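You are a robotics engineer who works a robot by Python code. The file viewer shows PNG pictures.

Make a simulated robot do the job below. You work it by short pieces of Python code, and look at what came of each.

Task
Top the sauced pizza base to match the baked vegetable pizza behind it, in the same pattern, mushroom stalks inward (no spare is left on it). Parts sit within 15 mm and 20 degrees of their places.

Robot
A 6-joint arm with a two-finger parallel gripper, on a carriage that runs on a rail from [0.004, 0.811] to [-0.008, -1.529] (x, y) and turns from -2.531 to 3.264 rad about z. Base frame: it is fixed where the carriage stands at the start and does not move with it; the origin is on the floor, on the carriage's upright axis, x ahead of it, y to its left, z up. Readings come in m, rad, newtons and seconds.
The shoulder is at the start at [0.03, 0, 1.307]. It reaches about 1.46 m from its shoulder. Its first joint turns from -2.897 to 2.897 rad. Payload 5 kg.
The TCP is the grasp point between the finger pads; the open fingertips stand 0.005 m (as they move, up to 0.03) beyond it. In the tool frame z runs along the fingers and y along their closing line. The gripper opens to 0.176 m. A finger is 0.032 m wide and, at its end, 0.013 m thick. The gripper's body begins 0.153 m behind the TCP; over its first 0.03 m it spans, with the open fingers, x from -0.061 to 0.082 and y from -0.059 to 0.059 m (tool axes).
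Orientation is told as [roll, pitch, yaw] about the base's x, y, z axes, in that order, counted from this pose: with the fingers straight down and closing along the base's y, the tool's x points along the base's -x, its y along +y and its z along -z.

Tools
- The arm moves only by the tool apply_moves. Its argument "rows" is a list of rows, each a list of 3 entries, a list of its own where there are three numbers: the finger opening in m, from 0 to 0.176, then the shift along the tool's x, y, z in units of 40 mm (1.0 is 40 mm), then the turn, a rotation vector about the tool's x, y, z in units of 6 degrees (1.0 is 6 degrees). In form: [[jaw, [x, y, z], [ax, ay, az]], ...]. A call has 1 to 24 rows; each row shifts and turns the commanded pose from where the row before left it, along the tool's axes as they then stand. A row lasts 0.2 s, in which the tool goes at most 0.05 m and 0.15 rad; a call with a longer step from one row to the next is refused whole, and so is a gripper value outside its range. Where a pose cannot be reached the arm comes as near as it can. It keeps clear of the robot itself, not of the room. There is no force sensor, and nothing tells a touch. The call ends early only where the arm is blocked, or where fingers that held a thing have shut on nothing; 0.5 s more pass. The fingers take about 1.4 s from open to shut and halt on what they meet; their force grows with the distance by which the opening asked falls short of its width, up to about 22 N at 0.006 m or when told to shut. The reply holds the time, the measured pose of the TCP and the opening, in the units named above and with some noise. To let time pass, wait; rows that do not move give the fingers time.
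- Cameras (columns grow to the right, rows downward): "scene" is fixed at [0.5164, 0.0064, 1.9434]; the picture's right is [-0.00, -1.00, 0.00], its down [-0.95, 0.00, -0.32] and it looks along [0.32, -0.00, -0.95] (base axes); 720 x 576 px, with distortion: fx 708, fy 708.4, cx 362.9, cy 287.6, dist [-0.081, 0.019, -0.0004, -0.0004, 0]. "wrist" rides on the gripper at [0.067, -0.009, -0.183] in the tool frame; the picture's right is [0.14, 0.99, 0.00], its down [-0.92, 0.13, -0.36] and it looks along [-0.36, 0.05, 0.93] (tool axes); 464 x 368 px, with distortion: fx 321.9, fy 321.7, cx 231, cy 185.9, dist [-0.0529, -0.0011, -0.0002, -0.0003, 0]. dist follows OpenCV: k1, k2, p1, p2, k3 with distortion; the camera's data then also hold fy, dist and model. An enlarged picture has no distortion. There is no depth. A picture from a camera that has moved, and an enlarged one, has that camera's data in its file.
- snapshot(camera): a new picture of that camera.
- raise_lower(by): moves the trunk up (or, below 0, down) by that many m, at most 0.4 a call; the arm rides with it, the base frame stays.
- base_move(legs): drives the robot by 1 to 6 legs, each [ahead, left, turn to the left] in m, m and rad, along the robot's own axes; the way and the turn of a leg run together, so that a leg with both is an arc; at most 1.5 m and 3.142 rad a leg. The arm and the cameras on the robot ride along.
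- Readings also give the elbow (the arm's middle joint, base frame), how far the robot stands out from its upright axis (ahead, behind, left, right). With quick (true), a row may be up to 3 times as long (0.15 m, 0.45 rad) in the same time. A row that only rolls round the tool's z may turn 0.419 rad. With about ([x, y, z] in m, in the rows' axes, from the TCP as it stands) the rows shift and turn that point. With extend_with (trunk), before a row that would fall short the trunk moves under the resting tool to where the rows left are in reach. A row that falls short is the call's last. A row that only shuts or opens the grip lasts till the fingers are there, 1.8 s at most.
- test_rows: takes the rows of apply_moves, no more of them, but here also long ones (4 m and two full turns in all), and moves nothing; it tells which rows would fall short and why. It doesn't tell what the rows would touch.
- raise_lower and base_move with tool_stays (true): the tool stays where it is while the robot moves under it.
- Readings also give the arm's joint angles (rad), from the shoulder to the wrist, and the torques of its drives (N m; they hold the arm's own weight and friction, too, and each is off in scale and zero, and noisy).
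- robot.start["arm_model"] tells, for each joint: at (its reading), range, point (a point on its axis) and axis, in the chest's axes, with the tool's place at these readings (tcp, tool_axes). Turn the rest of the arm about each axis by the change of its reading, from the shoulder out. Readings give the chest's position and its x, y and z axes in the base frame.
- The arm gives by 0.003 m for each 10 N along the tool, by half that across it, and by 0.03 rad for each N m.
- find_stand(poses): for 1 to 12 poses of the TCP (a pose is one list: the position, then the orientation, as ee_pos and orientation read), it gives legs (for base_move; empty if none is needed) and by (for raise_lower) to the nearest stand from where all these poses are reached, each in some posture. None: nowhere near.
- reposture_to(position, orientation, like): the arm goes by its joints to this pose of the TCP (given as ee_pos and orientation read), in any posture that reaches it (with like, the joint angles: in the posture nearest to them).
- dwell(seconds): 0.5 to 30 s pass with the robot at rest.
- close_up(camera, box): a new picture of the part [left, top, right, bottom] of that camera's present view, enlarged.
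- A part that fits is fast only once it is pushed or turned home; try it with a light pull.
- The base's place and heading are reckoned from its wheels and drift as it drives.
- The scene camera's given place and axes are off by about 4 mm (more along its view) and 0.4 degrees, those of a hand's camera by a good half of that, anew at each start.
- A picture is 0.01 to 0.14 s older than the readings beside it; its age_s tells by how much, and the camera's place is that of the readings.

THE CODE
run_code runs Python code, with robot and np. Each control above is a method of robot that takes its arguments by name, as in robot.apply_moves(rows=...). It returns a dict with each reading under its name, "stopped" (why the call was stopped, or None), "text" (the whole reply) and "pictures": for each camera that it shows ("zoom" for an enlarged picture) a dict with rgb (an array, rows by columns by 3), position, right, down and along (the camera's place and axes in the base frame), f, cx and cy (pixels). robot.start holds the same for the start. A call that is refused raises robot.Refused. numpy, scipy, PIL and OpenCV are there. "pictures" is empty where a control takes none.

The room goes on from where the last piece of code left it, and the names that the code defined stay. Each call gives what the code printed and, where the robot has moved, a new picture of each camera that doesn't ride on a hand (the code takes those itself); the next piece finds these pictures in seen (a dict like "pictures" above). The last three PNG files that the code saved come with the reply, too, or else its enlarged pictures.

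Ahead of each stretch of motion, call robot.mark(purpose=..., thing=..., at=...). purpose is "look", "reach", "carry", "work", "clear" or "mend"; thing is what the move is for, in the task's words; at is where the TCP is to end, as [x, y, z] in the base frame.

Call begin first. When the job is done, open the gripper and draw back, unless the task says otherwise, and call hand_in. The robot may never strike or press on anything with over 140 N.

Request:
begin()

```text
The code runs in /workdir/runs/start0.
clock: 0.0
ee_pos: [0.5993, -0.6232, 1.1035]
orientation: [-0.001, -0.001, -0.001]
width: 0.1762
joint angles: [0.831, 0.77, 0.0, 1.602, 0.0, 0.77, -0.831]
joint torques: [-0.77, -106.2, -1.34, -10.94, -0.06, -0.07, 0.35]
elbow: [0.3574, -0.3596, 1.7444]
trunk travel left (down, up): [-0.274, 0.076]
robot x, y, heading: [-0.0026, 0.0017, -0.001]
stands out: [0.671, 0.247, 1.042, 1.76]
chest position: [0.0001, -0.0005, 1.306]
chest axes: [[1.0, 0.0, 0.0], [0.0, 1.0, 0.0], [0.0, 0.0, 1.0]]
at 0 s; pictures: scene
```

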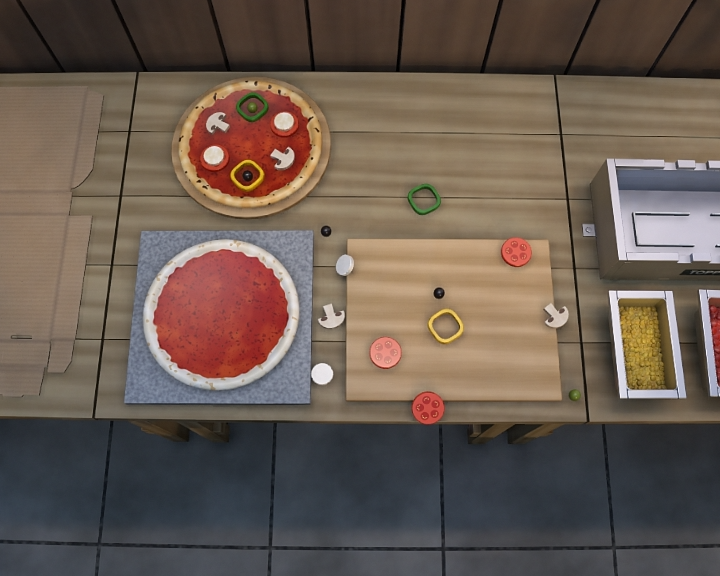

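```python
print(robot.start.keys())
print(robot.start['arm_model'])
p=robot.start['pictures']['scene']
print({k:v for k,v in p.items() if k!='rgb'})
from PIL import Image
def cu(cam,box,name):
    r=robot.close_up(camera=cam,box=box)
    z=r['pictures']['zoom']
    Image.fromarray(z['rgb']).save(name+'.png')
    print(name,z['rgb'].shape,{k:v for k,v in z.items() if k!='rgb'})
    return z
zm=cu('scene',[162,65,342,225],'model')
zb=cu('scene',[115,220,335,410],'base')
zc=cu('scene',[295,215,475,425],'parts')
```

```text
dict_keys(['stopped', 'text', 'clock', 'ee_pos', 'orientation', 'width', 'joint angles', 'joint torques', 'elbow', 'trunk travel left (down, up)', 'robot x, y, heading', 'stands out', 'chest position', 'chest axes', 'pictures', 'arm_model'])
{'at': [0.83043, 0.76934, 0.0, 1.60256, 0.0, 0.76969, -0.83043], 'range': [[-2.86234, 2.86234], [-1.46608, 2.05949], [0.0, 0.0], [0.03491, 2.56563], [-2.86234, 2.86234], [-2.00713, 2.00713], [-3.00197, 3.00197]], 'point': [[0.03, 0.0, -0.178], [0.03, 0.0, 0.0], [0.1215, -0.1001, 0.14], [0.3566, -0.3575, 0.4354], [0.4491, -0.4587, 0.3586], [0.5993, -0.623, 0.1289], [0.5993, -0.623, 0.0589]], 'axis': [[0.0, 0.0, -1.0], [0.7382, 0.6746, 0.0], [0.0, 0.0, 0.0], [0.7382, 0.6746, 0.0], [0.4694, -0.5137, -0.7181], [0.7382, 0.6746, -0.0001], [0.0, -0.0001, -1.0]], 'slides': [False, False, False, False, False, False, False], 'tcp': [0.5993, -0.623, -0.2041], 'tool_axes': [[-1.0, -0.0001, 0.0], [-0.0001, 1.0, -0.0001], [0.0, -0.0001, -1.0]]}
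{'position': array([0.5164, 0.0064, 1.9434]), 'right': array([-8.e-04, -1.e+00,  0.e+00]), 'down': array([-9.469e-01,  8.000e-04, -3.215e-01]), 'along': array([ 3.215e-01, -3.000e-04, -9.469e-01]), 'f': 708.0, 'cx': 362.9, 'cy': 287.6, 'fy': 708.4, 'dist': array([-0.081 ,  0.019 , -0.0004, -0.0004,  0.    ]), 'model': 'radial', 'age_s': 0.116}
model (579, 720, 3) {'position': array([0.5164, 0.0064, 1.9434]), 'right': array([-8.e-04, -1.e+00,  0.e+00]), 'down': array([-9.469e-01,  8.000e-04, -3.215e-01]), 'along': array([ 3.215e-01, -3.000e-04, -9.469e-01]), 'f': 2513.4, 'cx': 758.6, 'cy': 800.6, 'age_s': 0.116}
base (579, 720, 3) {'position': array([0.5164, 0.0064, 1.9434]), 'right': array([-8.e-04, -1.e+00,  0.e+00]), 'down': array([-9.469e-01,  8.000e-04, -3.215e-01]), 'along': array([ 3.215e-01, -3.000e-04, -9.469e-01]), 'f': 2132.1, 'cx': 779.7, 'cy': 205.5, 'age_s': 0.116}
parts (579, 720, 3) {'position': array([0.5164, 0.0064, 1.9434]), 'right': array([-8.e-04, -1.e+00,  0.e+00]), 'down': array([-9.469e-01,  8.000e-04, -3.215e-01]), 'along': array([ 3.215e-01, -3.000e-04, -9.469e-01]), 'f': 1942.5, 'cx': 298.8, 'cy': 199.6, 'age_s': 0.116}
at 0 s; pictures: model.png, base.png, parts.png
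```

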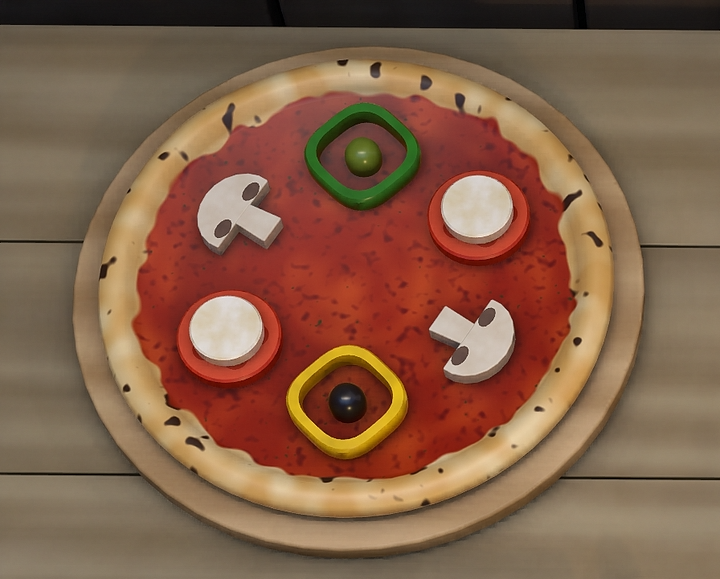

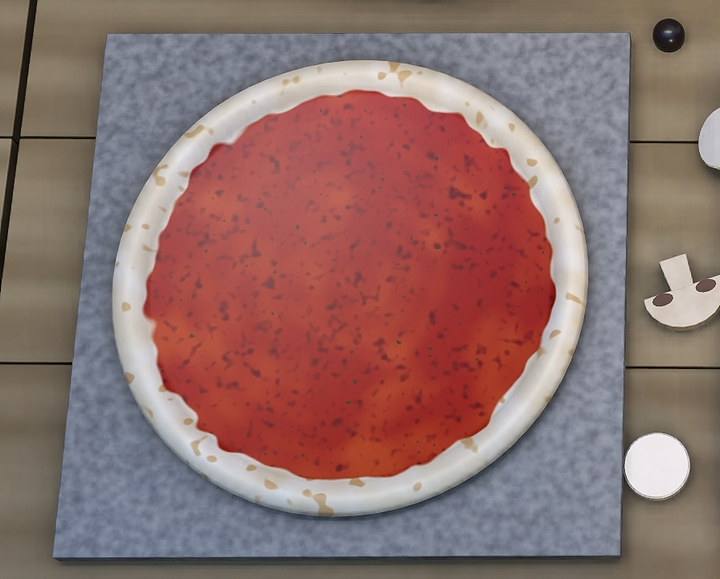

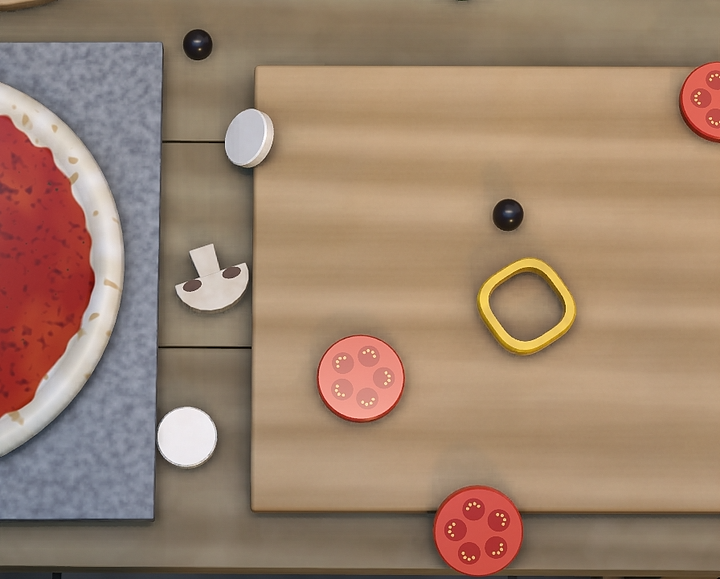

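```python
z1=cu('scene',[300,215,420,335],'a')
z2=cu('scene',[390,170,550,290],'b')
z3=cu('scene',[480,290,620,425],'c')
```

```text
a (579, 720, 3) {'position': array([0.5164, 0.0064, 1.9434]), 'right': array([-8.e-04, -1.e+00,  0.e+00]), 'down': array([-9.469e-01,  8.000e-04, -3.215e-01]), 'along': array([ 3.215e-01, -3.000e-04, -9.469e-01]), 'f': 3410.8, 'cx': 373.8, 'cy': 350.1, 'age_s': 0.116}
b (579, 720, 3) {'position': array([0.5164, 0.0064, 1.9434]), 'right': array([-8.e-04, -1.e+00,  0.e+00]), 'down': array([-9.469e-01,  8.000e-04, -3.215e-01]), 'along': array([ 3.215e-01, -3.000e-04, -9.469e-01]), 'f': 3157.0, 'cx': -121.1, 'cy': 547.8, 'age_s': 0.116}
c (579, 720, 3) {'position': array([0.5164, 0.0064, 1.9434]), 'right': array([-8.e-04, -1.e+00,  0.e+00]), 'down': array([-9.469e-01,  8.000e-04, -3.215e-01]), 'along': array([ 3.215e-01, -3.000e-04, -9.469e-01]), 'f': 2991.5, 'cx': -439.1, 'cy': -10.4, 'age_s': 0.116}
at 0 s; pictures: a.png, b.png, c.png
```

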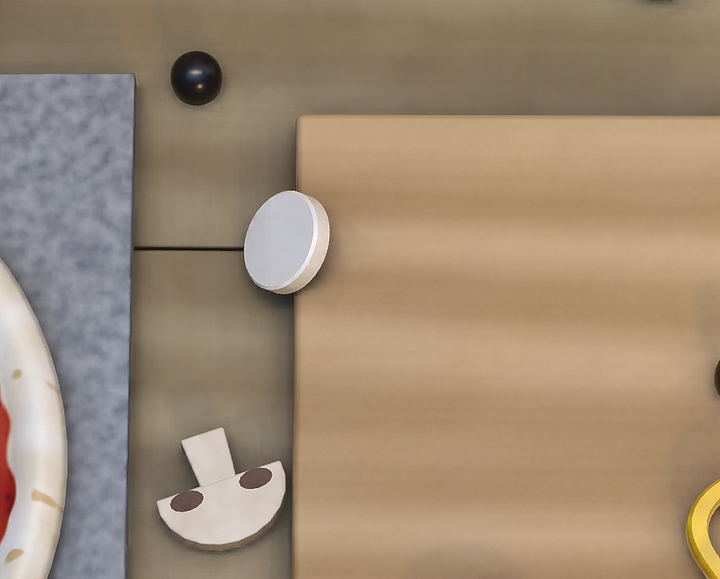

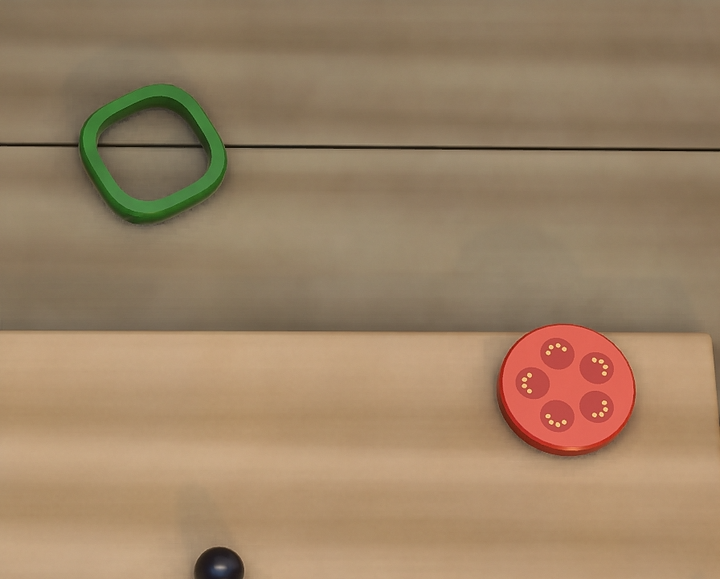

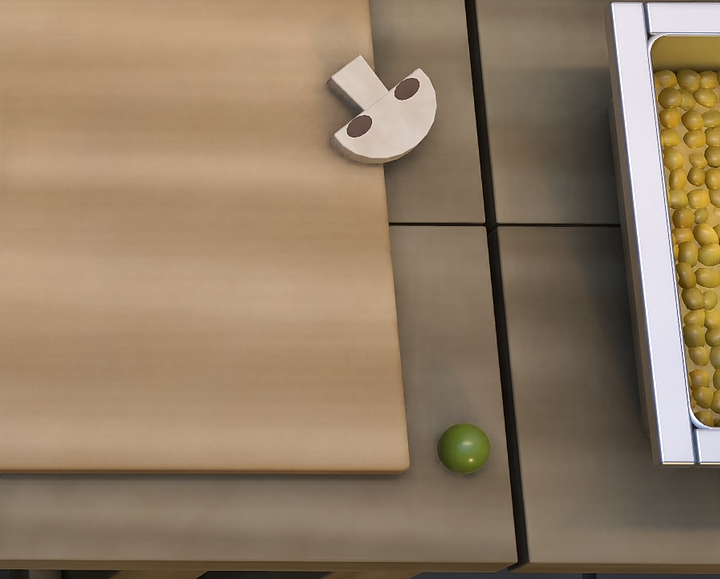

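```python
z4=cu('scene',[300,295,460,430],'a')
z5=cu('scene',[190,85,310,145],'b')
z6=cu('scene',[190,135,310,200],'c')
```

```text
a (579, 720, 3) {'position': array([0.5164, 0.0064, 1.9434]), 'right': array([-8.e-04, -1.e+00,  0.e+00]), 'down': array([-9.469e-01,  8.000e-04, -3.215e-01]), 'along': array([ 3.215e-01, -3.000e-04, -9.469e-01]), 'f': 3019.2, 'cx': 286.3, 'cy': -31.5, 'age_s': 0.116}
b (579, 720, 3) {'position': array([0.5164, 0.0064, 1.9434]), 'right': array([-8.e-04, -1.e+00,  0.e+00]), 'down': array([-9.469e-01,  8.000e-04, -3.215e-01]), 'along': array([ 3.215e-01, -3.000e-04, -9.469e-01]), 'f': 4189.1, 'cx': 1034.1, 'cy': 1317.9, 'age_s': 0.116}
c (579, 720, 3) {'position': array([0.5164, 0.0064, 1.9434]), 'right': array([-8.e-04, -1.e+00,  0.e+00]), 'down': array([-9.469e-01,  8.000e-04, -3.215e-01]), 'along': array([ 3.215e-01, -3.000e-04, -9.469e-01]), 'f': 4203.6, 'cx': 1034.7, 'cy': 1006.0, 'age_s': 0.116}
at 0 s; pictures: a.png, b.png, c.png
```

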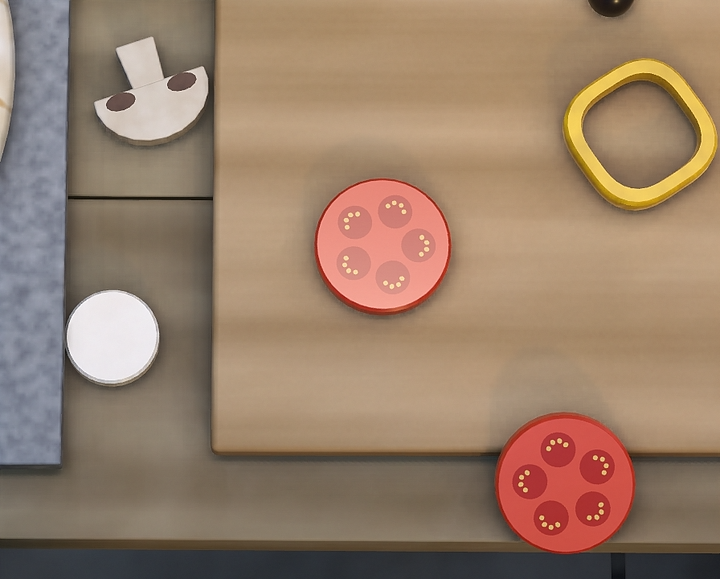

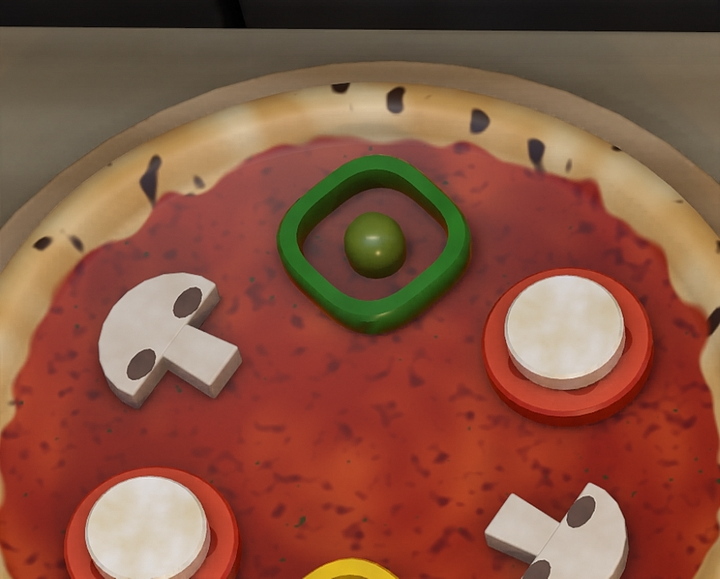

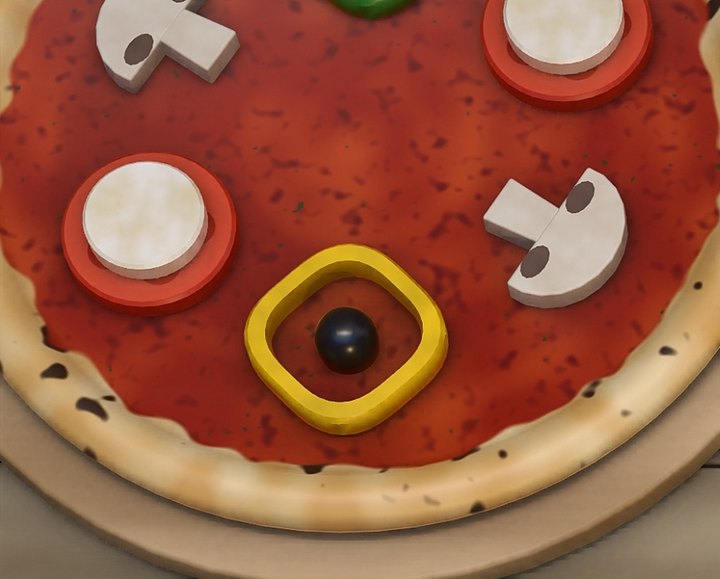

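```python
r=robot.snapshot(camera='wrist'); w0=r['pictures']['wrist']
print({k:v for k,v in w0.items() if k!='rgb'})
Image.fromarray(w0['rgb']).resize((928,736),Image.LANCZOS).save('a.png')
z7=cu('scene',[540,240,720,430],'b')
wz0=cu('wrist',[0,0,232,184],'c')
```

```text
{'position': array([ 0.532 , -0.6321,  1.2873]), 'right': array([-1.389e-01,  9.903e-01,  9.000e-04]), 'down': array([0.923 , 0.1291, 0.3625]), 'along': array([ 0.3588,  0.0511, -0.932 ]), 'f': 321.9, 'cx': 231.0, 'cy': 185.9, 'fy': 321.7, 'dist': array([-0.0529, -0.0011, -0.0002, -0.0003,  0.    ]), 'model': 'radial', 'age_s': 0.109}
b (579, 720, 3) {'position': array([0.5164, 0.0064, 1.9434]), 'right': array([-8.e-04, -1.e+00,  0.e+00]), 'down': array([-9.469e-01,  8.000e-04, -3.215e-01]), 'along': array([ 3.215e-01, -3.000e-04, -9.469e-01]), 'f': 2107.4, 'cx': -396.8, 'cy': 144.2, 'age_s': 0.116}
c (374, 464, 3) {'position': array([ 0.532 , -0.6321,  1.2873]), 'right': array([-1.389e-01,  9.903e-01,  9.000e-04]), 'down': array([0.923 , 0.1291, 0.3625]), 'along': array([ 0.3588,  0.0511, -0.932 ]), 'f': 612.0, 'cx': 462.0, 'cy': 374.6, 'age_s': 0.109}
at 0 s; pictures: a.png, b.png, c.png
```

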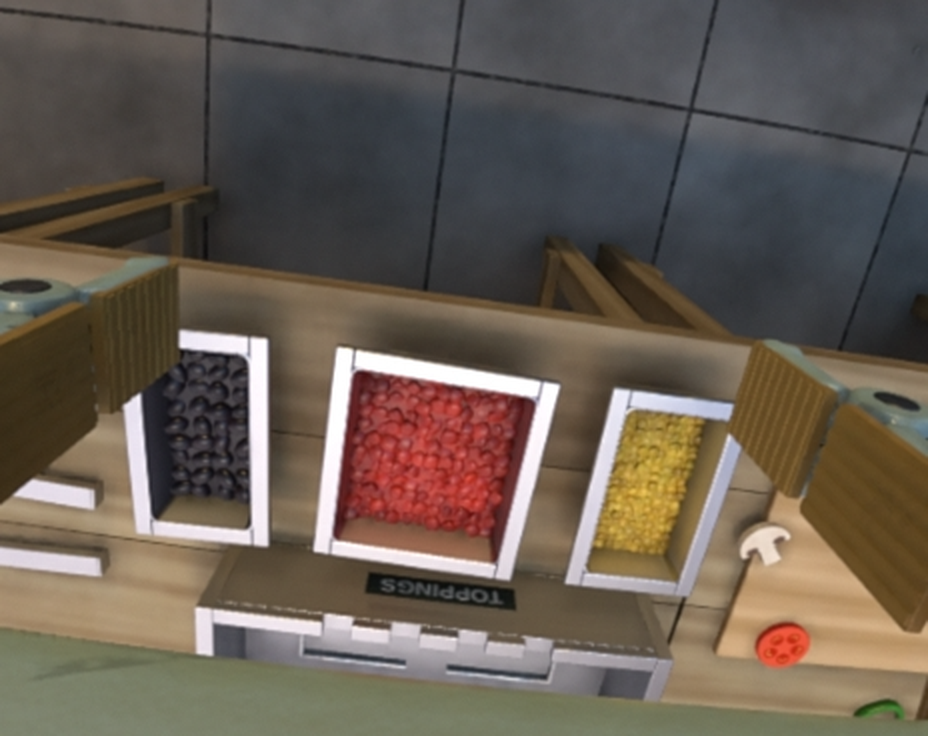

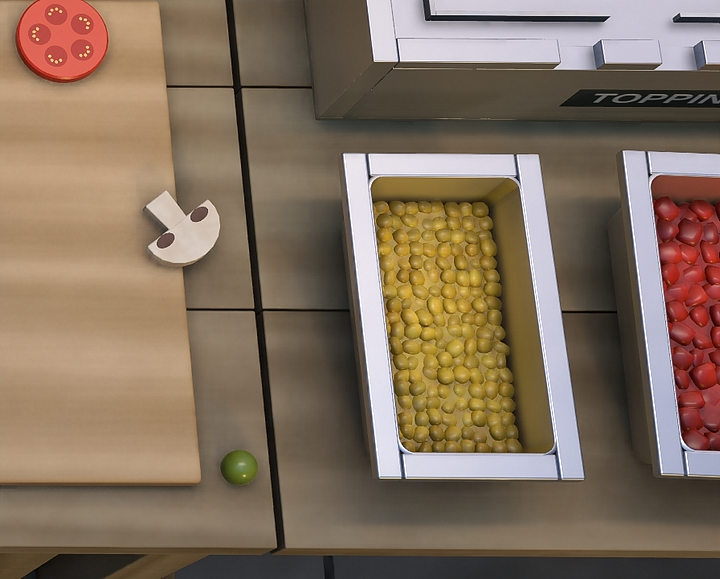

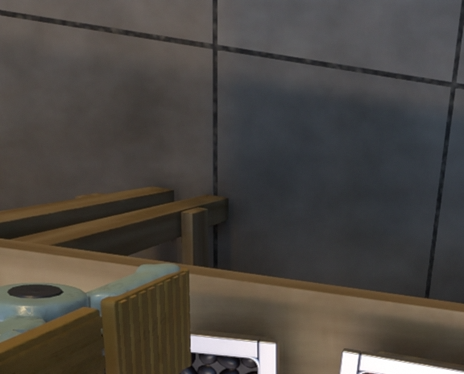

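```python
wz1=cu('wrist',[310,235,430,360],'a')
Image.fromarray(wz1['rgb']).resize((928,748),Image.LANCZOS).save('a.png')
z8=cu('scene',[480,225,610,350],'b')
```

```text
a (374, 464, 3) {'position': array([ 0.532 , -0.6321,  1.2873]), 'right': array([-1.389e-01,  9.903e-01,  9.000e-04]), 'down': array([0.923 , 0.1291, 0.3625]), 'along': array([ 0.3588,  0.0511, -0.932 ]), 'f': 910.0, 'cx': -173.4, 'cy': -139.5, 'age_s': 0.109}
b (579, 720, 3) {'position': array([0.5164, 0.0064, 1.9434]), 'right': array([-8.e-04, -1.e+00,  0.e+00]), 'down': array([-9.469e-01,  8.000e-04, -3.215e-01]), 'along': array([ 3.215e-01, -3.000e-04, -9.469e-01]), 'f': 3243.5, 'cx': -481.3, 'cy': 289.6, 'age_s': 0.116}
at 0 s; pictures: a.png, b.png
```

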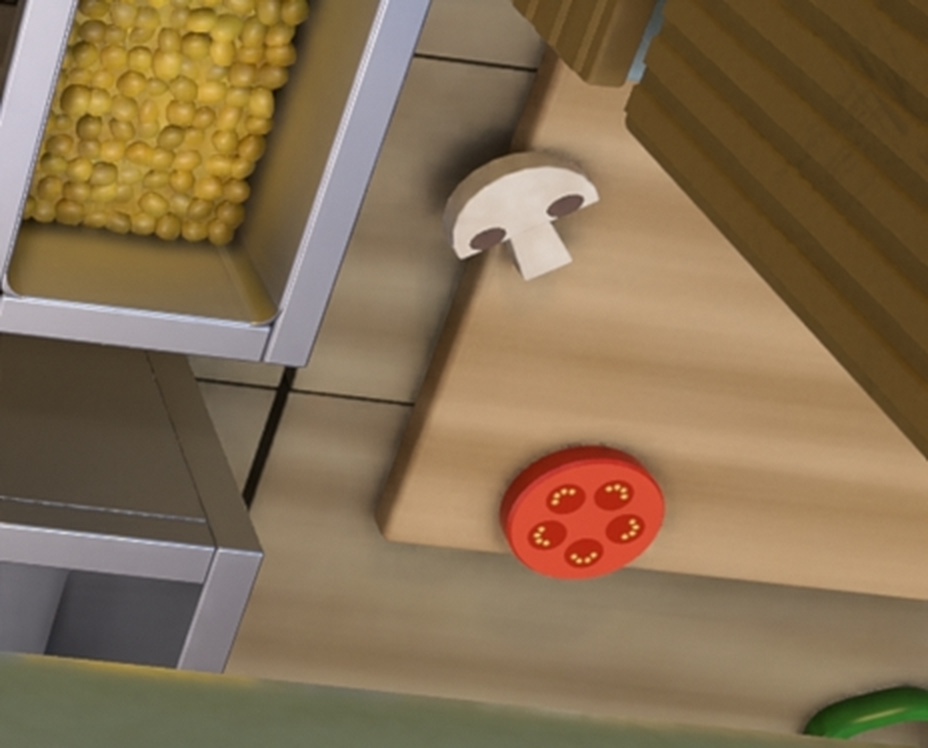

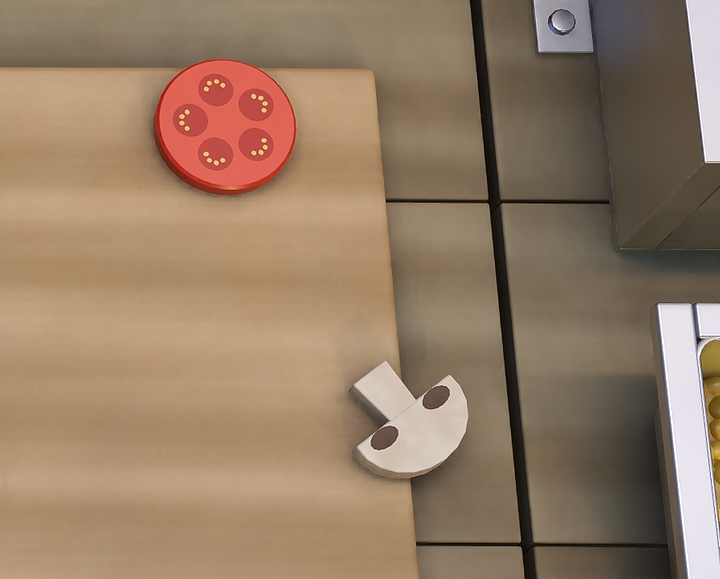

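```python
import cv2
def ray(p,u,v):
    f=p['f']; fy=p.get('fy',f)
    if 'dist' in p and p['dist'] is not None:
        K=np.array([[f,0,p['cx']],[0,fy,p['cy']],[0,0,1]])
        x,y=cv2.undistortPoints(np.array([[[u,v]]],float),K,np.array(p['dist'],float))[0,0]
    else: x,y=(u-p['cx'])/f,(v-p['cy'])/fy
    d=np.array(p['right'])*x+np.array(p['down'])*y+np.array(p['along'])
    return np.array(p['position'],float),d/np.linalg.norm(d)
def onz(p,u,v,z):
    o,d=ray(p,u,v); return o+d*(z-o[2])/d[2]
def proj(p,P):
    q=np.array(P,float)-p['position']
    x=q@p['right']/(q@p['along']); y=q@p['down']/(q@p['along'])
    if 'dist' in p and p['dist'] is not None:
        k1,k2,p1,p2,k3=p['dist']; r2=x*x+y*y; s=1+k1*r2+k2*r2*r2+k3*r2**3
        x,y=x*s+2*p1*x*y+p2*(r2+2*x*x), y*s+p1*(r2+2*y*y)+2*p2*x*y
    return np.stack([p['cx']+p['f']*x,p['cy']+p.get('fy',p['f'])*y],-1)
def tri(*obs):
    A=np.zeros((3,3));b=np.zeros(3);R=[]
    for p,u,v in obs:
        o,d=ray(p,u,v);M=np.eye(3)-np.outer(d,d);A+=M;b+=M@o;R.append((M,o))
    P=np.linalg.solve(A,b)
    return P,[round(float(np.linalg.norm(M@(P-o))),4) for M,o in R]
np.set_printoptions(precision=4,suppress=True)
for n,a,b in [('seam',(287,389),(495,202)),('tomato top',(584,519),(228,122)),('board corner',(386,538),(374,69)),('gill1',(488,239),(436,397)),('gill2',(565,205),(384,437)),('stalk a',(527,280),(386,361)),('stalk b',(571,260),(353,386)),('capR',(461,259),(450,375)),('capL',(598,200),(357,447)),('bin',(305,365),(656,304))]:
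    print(n,tri((wz1,a[0]/2-.25,a[1]/2-.25),(z8,*b)))
```

```text
seam (array([ 0.9367, -0.36  ,  0.7954]), [0.0043, 0.0043])
tomato top (array([ 0.961 , -0.257 ,  0.8148]), [0.0047, 0.0047])
board corner (array([ 0.9858, -0.3155,  0.8066]), [0.0047, 0.0047])
gill1 (array([ 0.8534, -0.3248,  0.8167]), [0.0042, 0.0042])
gill2 (array([ 0.8382, -0.3048,  0.8164]), [0.0044, 0.0044])
stalk a (array([ 0.867 , -0.3078,  0.8166]), [0.0043, 0.0043])
stalk b (array([ 0.8582, -0.2956,  0.8154]), [0.004, 0.004])
capR (array([ 0.862 , -0.3307,  0.8164]), [0.0041, 0.0041])
capL (array([ 0.8348, -0.295 ,  0.8161]), [0.0041, 0.0041])
bin (array([ 0.875 , -0.3925,  0.8594]), [0.004, 0.004])
at 0 s; pictures: none, as the robot has not moved
```

```python
def ortho(p,cx,cy,half,z,n=800,grid=0.02,name=None):
    # picture: up = +x, left = +y
    s=2*half/n
    ii,jj=np.meshgrid(np.arange(n),np.arange(n),indexing='ij')
    P=np.stack([cx+half-(ii+.5)*s,cy+half-(jj+.5)*s,np.full((n,n),z)],-1)
    uv=proj(p,P).astype(np.float32)
    im=cv2.remap(np.ascontiguousarray(p['rgb']),uv[...,0],uv[...,1],cv2.INTER_CUBIC)
    raw=im.copy()
    if grid:
        for g in np.arange(np.ceil((cx-half)/grid),np.floor((cx+half)/grid)+1)*grid:
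            i=int(round((cx+half-g)/s-.5)); cv2.line(im,(0,i),(12,i),(255,255,0),1); cv2.putText(im,'%.2f'%g,(14,i+4),0,.4,(255,255,0),1)
            for h in np.arange(np.ceil((cy-half)/grid),np.floor((cy+half)/grid)+1)*grid:
                j=int(round((cy+half-h)/s-.5)); cv2.circle(im,(j,i),1,(0,255,255),-1)
        for h in np.arange(np.ceil((cy-half)/grid),np.floor((cy+half)/grid)+1)*grid:
            j=int(round((cy+half-h)/s-.5)); cv2.line(im,(j,0),(j,12),(255,255,0),1); cv2.putText(im,'%.2f'%h,(j-16,24),0,.4,(255,255,0),1)
    if name: Image.fromarray(im).save(name+'.png')
    return raw,im
print(onz(zm,355,288,0.82),onz(zb,350,288,0.82))
c=onz(zm,355,280,0.82); ortho(zm,c[0],c[1],0.16,0.822,name='a')
c=onz(zb,350,285,0.82); ortho(zb,c[0],c[1],0.16,0.82,name='b')
sc0=robot.start['pictures']['scene']
ortho(sc0,0.9,-0.12,0.28,0.812,n=1000,grid=0.04,name='c');
```

```text
[1.1725 0.2105 0.82  ] [0.8502 0.2421 0.82  ]
at 0 s; pictures: a.png, b.png, c.png
```

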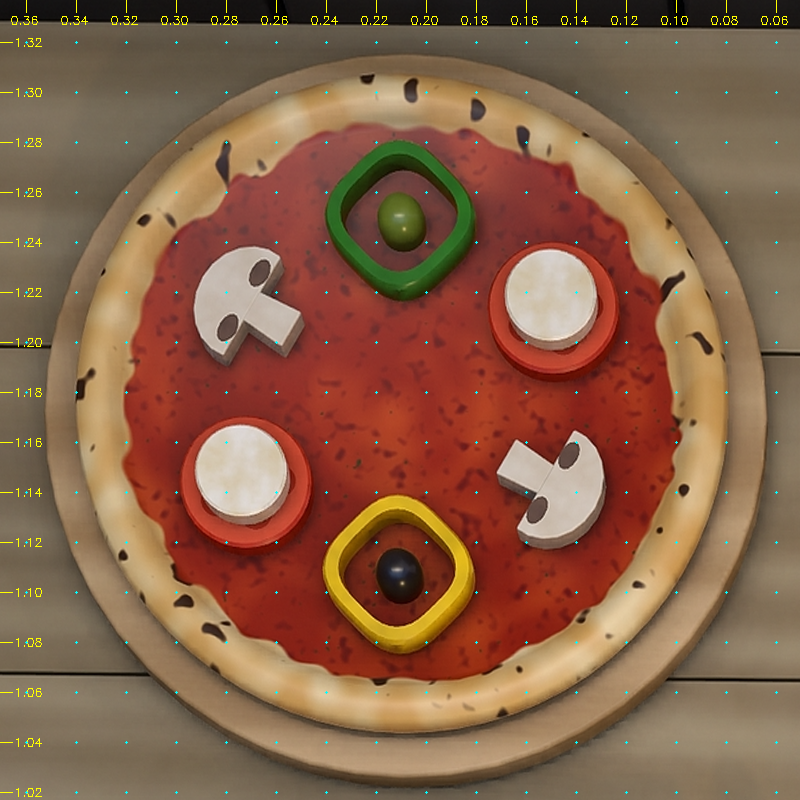

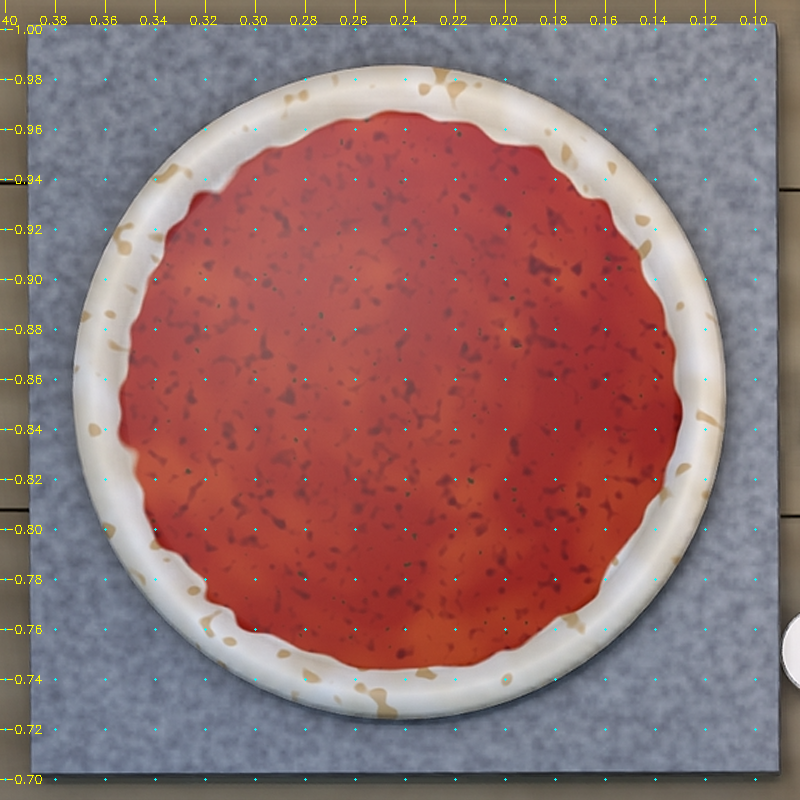

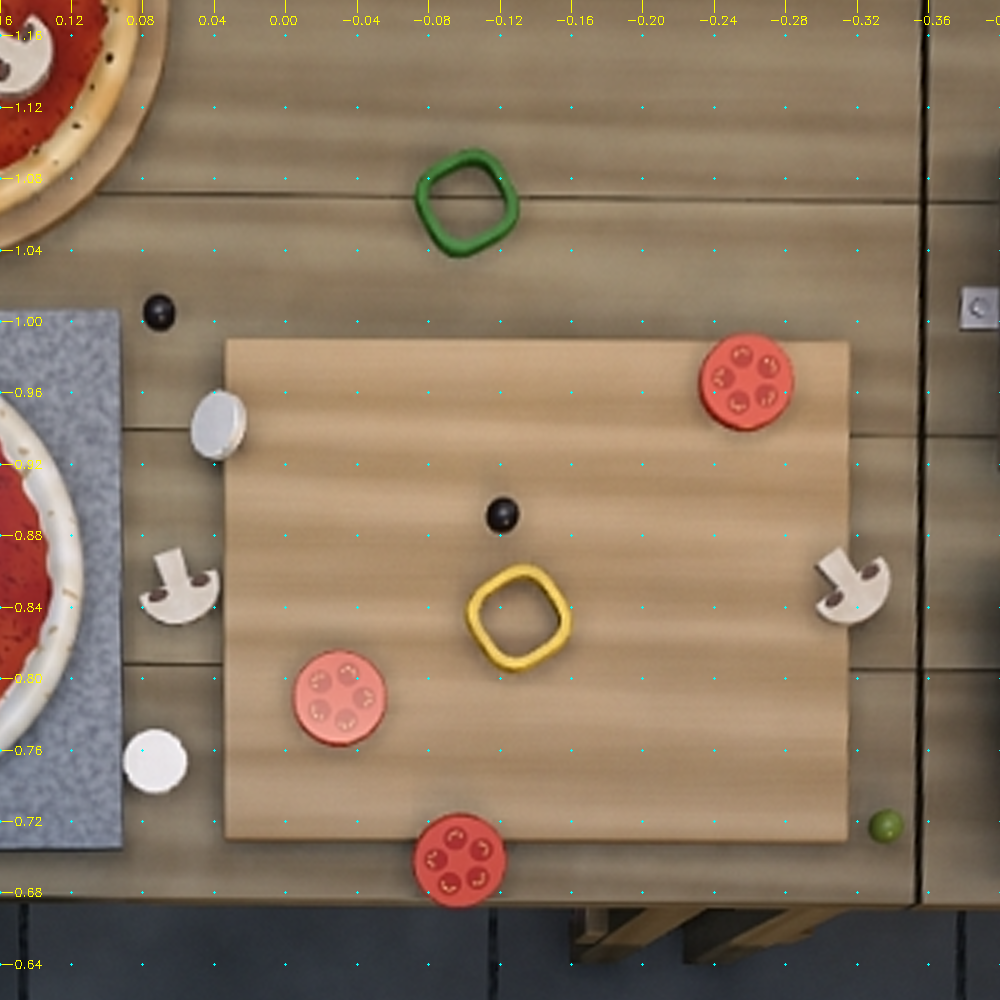

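```python
def cuw(box,name,s=2):
    r=robot.close_up(camera='wrist',box=[int(round(b)) for b in box]); z=r['pictures']['zoom']
    z['ee']=r.get('ee_pos'); z['ori']=r.get('orientation'); z['w']=r.get('width')
    if name: Image.fromarray(z['rgb']).resize((464*s,z['rgb'].shape[0]*s),Image.LANCZOS).save(name+'.png')
    return z
fl=cuw([0,110,130,215],'a'); fr=cuw([334,155,464,260],'b')
for z in (fl,fr): print({k:v for k,v in z.items() if k!='rgb'})
print(r.keys())
```

```text
{'position': array([ 0.532 , -0.6321,  1.2873]), 'right': array([-0.1389,  0.9903,  0.0009]), 'down': array([0.923 , 0.1291, 0.3625]), 'along': array([ 0.3588,  0.0511, -0.932 ]), 'f': 1090.1, 'cx': 807.9, 'cy': 268.7, 'age_s': 0.109, 'ee': None, 'ori': None, 'w': None}
{'position': array([ 0.532 , -0.6321,  1.2873]), 'right': array([-0.1389,  0.9903,  0.0009]), 'down': array([0.923 , 0.1291, 0.3625]), 'along': array([ 0.3588,  0.0511, -0.932 ]), 'f': 1086.1, 'cx': -349.7, 'cy': 111.1, 'age_s': 0.109, 'ee': None, 'ori': None, 'w': None}
dict_keys(['stopped', 'text', 'taken', 'pictures'])
at 0 s; pictures: a.png, b.png
```

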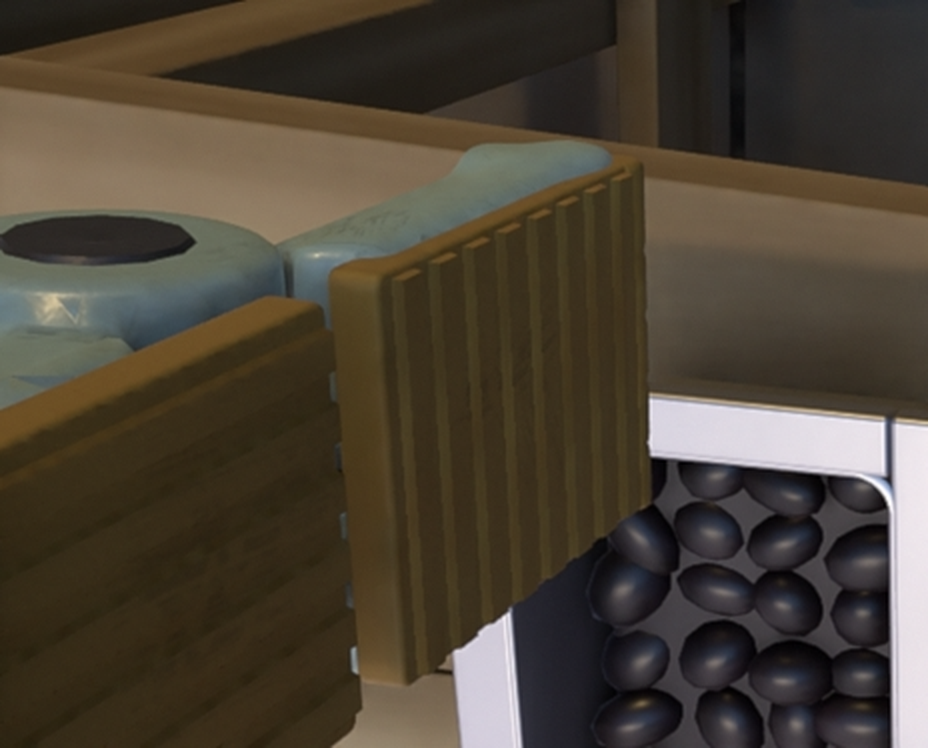

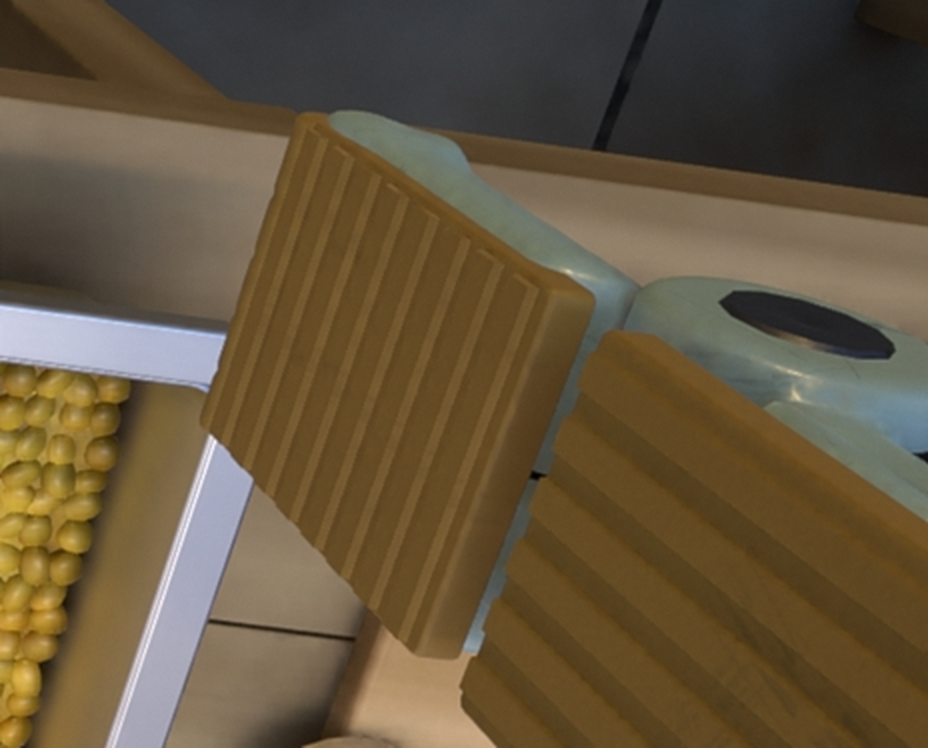

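```python
from scipy.spatial.transform import Rotation as Rot, Slerp
R0=np.diag([-1.,1,-1])
def Rof(o): return Rot.from_euler('xyz',o).as_matrix()@R0
def Ryaw(d): return Rof([0,0,np.radians(d)])
def ori(R): return Rot.from_matrix(R@R0.T).as_euler('xyz')
st=robot.start
Pt=np.array(st['ee_pos']);Rt=Rof(st['orientation'])
print(Rt.T@(w0['position']-Pt), Rt.T@w0['right'],Rt.T@w0['down'],Rt.T@w0['along'])
CAMP=Rt.T@(w0['position']-Pt); CAMR=Rt.T@np.stack([w0['right'],w0['down'],w0['along']],1)
def toolray(z,u,v):
    return CAMR@np.array([(u/2-.25-z['cx'])/z['f'],(v/2-.25-z['cy'])/z['f'],1])
def tooly(z,u,v,y):
    d=toolray(z,u,v); return CAMP+d*(y-CAMP[1])/d[1]
for u,v in [(643,165),(651,503),(385,272),(410,684)]: print('L',tooly(fl,u,v,-0.088))
for u,v in [(297,116),(201,424),(548,290),(415,655)]: print('R',tooly(fr,u,v,0.088))
print(r['text'], r['taken'])
print(robot.find_stand(poses=[[0.961,-0.257,0.835,0,0,0],[1.08,-0.1,0.82,0,0,0.7],[0.82,0.3,0.84,0,0,0.5],[0.718,-0.34,0.82,0,0,1.57],[0.94,0.06,0.83,*ori(Rot.from_euler('x',-45,degrees=True).as_matrix()@Ryaw(90))],[1.08,-0.1,0.95,0,0,0.7]])['text'])
```

```text
[ 0.0671 -0.0092 -0.1839] [ 0.1399  0.9902 -0.002 ] [-0.9232  0.1297 -0.3617] [-0.3578  0.0524  0.9323]
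L [ 0.0169 -0.088   0.0067]
L [-0.0152 -0.088   0.0069]
L [ 0.0182 -0.088  -0.0364]
L [-0.0134 -0.088  -0.0366]
R [0.0189 0.088  0.0006]
R [-0.0118  0.088  -0.0001]
R [ 0.0195  0.088  -0.0408]
R [-0.0108  0.088  -0.0414]
taken 
legs: []
by: -0.1
at 0 s; pictures: scene
```

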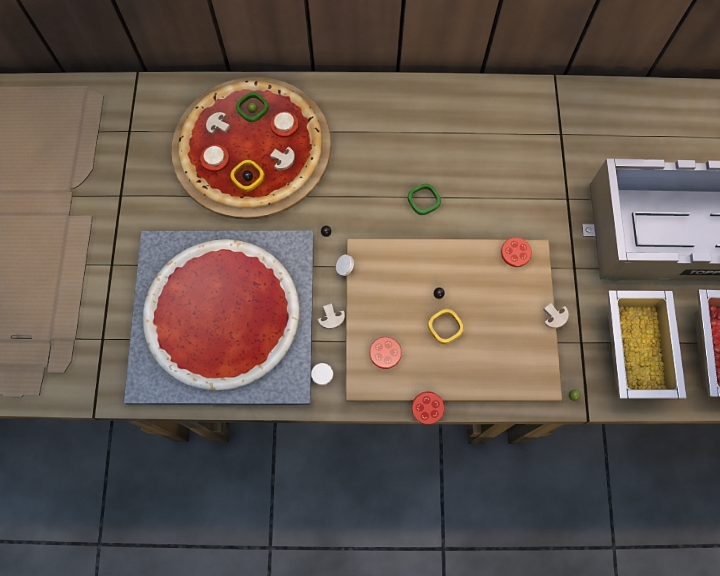

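```python
AM=st['arm_model']; chest=np.array(st['chest position'])
def fk(q,chest=chest):
    R=np.eye(3);t=np.zeros(3);pts=[]
    for i in range(7):
        a=np.array(AM['axis'][i]);p=np.array(AM['point'][i]);pts.append(R@p+t+chest)
        if not a.any(): continue
        Ri=Rot.from_rotvec(a/np.linalg.norm(a)*(q[i]-AM['at'][i])).as_matrix()
        t=R@(p-Ri@p)+t;R=R@Ri
    return R@np.array(AM['tcp'])+t+chest,R@np.array(AM['tool_axes']).T,pts
from scipy.optimize import least_squares
def ik(P,R,q0=None,chest=chest):
    q0=np.array(AM['at'] if q0 is None else q0,float)
    def f(q):
        p,r,_=fk(q,chest); return np.r_[p-P,0.3*Rot.from_matrix(r@R.T).as_rotvec(),q[2]]
    s=least_squares(f,q0); return s.x,s.cost
Rx=lambda d:Rot.from_euler('x',d,degrees=True).as_matrix()
for P,R,y in [([0.961,-0.257,0.835],Ryaw(0),0),([1.08,-0.1,0.82],Ryaw(40),40),([0.82,0.3,0.84],Ryaw(30),30),([0.718,-0.34,0.82],Ryaw(90),90),([0.94,0.06,0.83],Rx(-45)@Ryaw(90),90),([0.82,0.18,0.84],Ryaw(150),150),([0.85,-0.31,0.83],Ryaw(128),128),([0.75,0.07,0.82],Ryaw(90),90)]:
    q,c=ik(np.array(P),R,[0,1,0,1.4,0,0.7,-np.radians(y)])
    print(P,q,round(c,6),robot.find_stand(poses=[[*P,*ori(R)]])['text'].replace('\n',' '))
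```

```text
[0.961, -0.257, 0.835] [ 0.2689  1.2088 -0.      1.2186  0.0001  0.7142 -0.2689] 0.0 legs: [[-0.0004, -0.0691, 0.0]] by: -0.1
[1.08, -0.1, 0.82] [ 0.0945  1.3724 -0.      0.8191  0.0001  0.9502 -0.7926] 0.0 legs: [] by: -0.1
[0.82, 0.3, 0.84] [-0.3635  1.0788  0.      1.5975  0.0001  0.4653 -0.1601] 0.0 legs: [] by: 0.0
[0.718, -0.34, 0.82] [ 0.4585  1.0511  0.      1.793   0.0002  0.2976 -2.0293] 0.0 legs: [] by: 0.0
[0.94, 0.06, 0.83] [-0.3144  1.3296 -0.      1.1769 -0.8459  1.1158 -0.679 ] 0.0 legs: [[0.0008, 0.1449, 0.0]] by: -0.2
[0.82, 0.18, 0.84] [-0.2246  1.0518 -0.      1.6916  0.0002  0.3982 -2.3934] 0.0 legs: [] by: 0.0
[0.85, -0.31, 0.83] [ 0.361   1.1189  0.      1.504   0.0001  0.5188 -2.595 ] 0.0 legs: [] by: 0.0
[0.75, 0.07, 0.82] [-0.0976  1.0279  0.      1.8997  0.0002  0.2141 -1.4733] 0.0 legs: [] by: 0.0
at 0 s; pictures: scene
```

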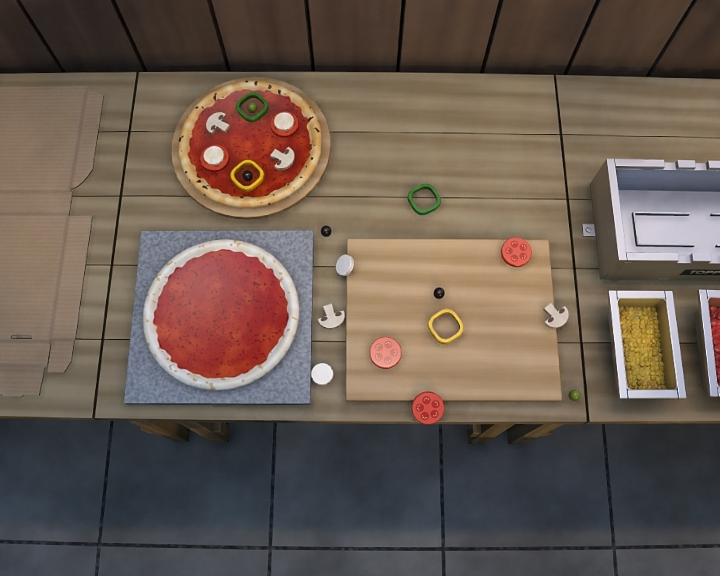

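```python
def mkrows(P,R,poses):
    rows=[]
    for p,r,j in poses:
        rows.append([float(j),(R.T@(p-P)/0.04).tolist(),(Rot.from_matrix(R.T@r).as_rotvec()/np.radians(6)).tolist()])
        P,R=p,r
    return rows
A=np.array
for tg in [[(A([0.961,-0.257,0.95]),Ryaw(0),.07),(A([0.961,-0.257,0.835]),Ryaw(0),.07)],
           [(A([1.08,-0.1,0.95]),Ryaw(40),.07),(A([1.08,-0.1,0.82]),Ryaw(40),.07)],
           [(A([0.94,0.1,0.95]),Ryaw(90),.07),(A([0.94,0.06,0.83]),Rx(-45)@Ryaw(90),.07)],
           [(A([0.85,-0.31,0.95]),Ryaw(128),.07),(A([0.85,-0.31,0.83]),Ryaw(128),.07),(A([0.82,0.18,0.84]),Ryaw(150),.07)]]:
    print(robot.test_rows(rows=mkrows(Pt,Rt,tg))['text'])
```

```text
every row is in reach
every row is in reach
every row is in reach
every row is in reach
at 0 s; pictures: scene
```

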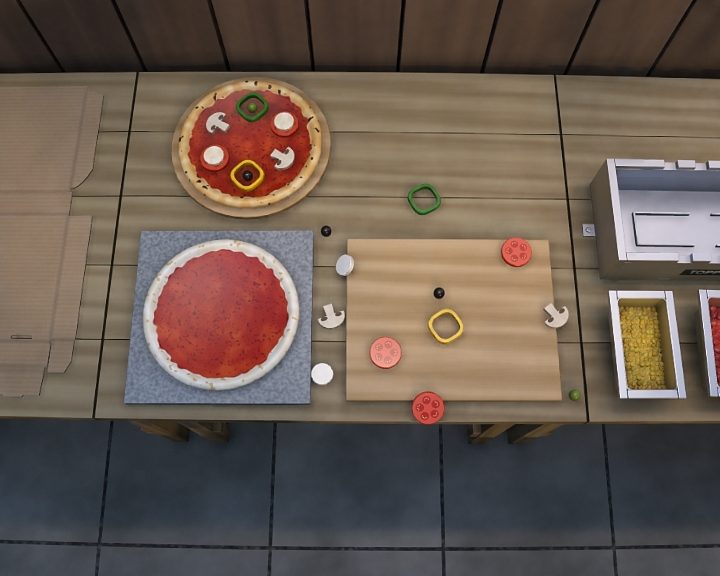

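```python
print('machine corner',tri((wz1,130,276),(z8,705,163)))
S={'r':st,'P':Pt.copy(),'R':Rt.copy(),'j':0.176}
LOG=[]
def show(r):
    print('t',r['clock'],'pos',A(r['ee_pos']),'ori',np.degrees(r['orientation']).round(2),'w',r['width'],'tq',r['joint torques'],'chest',r['chest position'],'stopped',r['stopped'])
def send(poses):
    for k in range(0,len(poses),24):
        ch=poses[k:k+24]
        r=robot.apply_moves(rows=mkrows(S['P'],S['R'],ch))
        S.update(r=r,P=ch[-1][0].copy(),R=ch[-1][1].copy(),j=ch[-1][2]); LOG.append((S['P'],S['R'],r))
        show(r); print('   err',A(r['ee_pos'])-S['P'],Rot.from_matrix(Rof(r['orientation'])@S['R'].T).as_rotvec())
        if r['stopped']:
            print(r['text']); S.update(P=A(r['ee_pos']),R=Rof(r['orientation'])); raise RuntimeError('stopped')
    return r
from math import comb
def plan(P,R=None,j=None,via=(),v=0.04,w=0.13,nmin=3,rot=(0,1),jw=(0,0.6),P0=None,Ra=None,j0=None):
    P0=S['P'] if P0 is None else P0; Ra=S['R'] if Ra is None else Ra; j0=S['j'] if j0 is None else j0
    R=Ra if R is None else R; j=j0 if j is None else j
    C=A([P0,*via,P],float); m=len(C)-1
    u=np.linspace(0,1,400); B=sum(comb(m,k)*(u**k*(1-u)**(m-k))[:,None]*C[k] for k in range(m+1))
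    L=np.r_[0,np.cumsum(np.linalg.norm(np.diff(B,axis=0),axis=1))]; L=L/L[-1] if L[-1]>1e-9 else u
    rv=Rot.from_matrix(R@Ra.T).as_rotvec()
    def ease(t,a=0.3):
        t=np.clip(t,0,1);k=1/(1-a)
        return k*t*t/(2*a) if t<a else (k*(t-a/2) if t<1-a else 1-k*(1-t)**2/(2*a))
    for n in range(nmin,80):
        out=[];ok=True;pp,rp=P0,0
        for i in range(1,n+1):
            t=i/n;s=ease(t);p=A([np.interp(s,L,B[:,c]) for c in range(3)])
            sr=ease((t-rot[0])/(rot[1]-rot[0]),0.15); sj=np.clip((t-jw[0])/(jw[1]-jw[0]),0,1)
            if np.linalg.norm(p-pp)>v or (sr-rp)*np.linalg.norm(rv)>w: ok=False;break
            pp,rp=p,sr
            out.append((p,Rot.from_rotvec(rv*sr).as_matrix()@Ra,j if sj>0 else j0))
        if ok: return out
def go(*a,**k): return send(plan(*a,**k))
def tag(z):
    z['ee']=A(S['r']['ee_pos']);z['R']=Rof(S['r']['orientation']);z['w']=S['r']['width'];return z
def snap(name=None):
    z=tag(robot.snapshot(camera='wrist')['pictures']['wrist'])
    if name: Image.fromarray(z['rgb']).resize((928,736),Image.LANCZOS).save(name+'.png')
    return z
def zoomat(w,P,half,name=None):
    u,v=proj(w,P); hv=half*0.8
    u=np.clip(u,half,464-half); v=np.clip(v,hv,368-hv)
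    return tag(cuw([u-half,v-hv,u+half,v+hv],name))
robot.mark(purpose='reach',thing='tomato slice',at=[0.961,-0.257,0.836])
go(A([0.961,-0.257,0.91]),Ryaw(30),0.072,via=[[0.93,-0.29,1.06]])
w1=snap('a'); t1=zoomat(w1,[0.961,-0.257,0.845],90,'b')
```

```text
machine corner (array([ 0.9171, -0.4043,  0.8897]), [0.0035, 0.0035])
t 4.7 pos [ 0.9614 -0.2569  0.9084] ori [-0.06  0.17 29.91] w 0.072 tq [-0.23, -125.6, -0.95, -11.75, 0.04, -0.19, 0.38] chest [0.0002, -0.0005, 1.306] stopped None
   err [ 0.0004  0.0001 -0.0016] [-0.0024  0.0021 -0.0016]
at 5 s; pictures: scene, a.png, b.png
```

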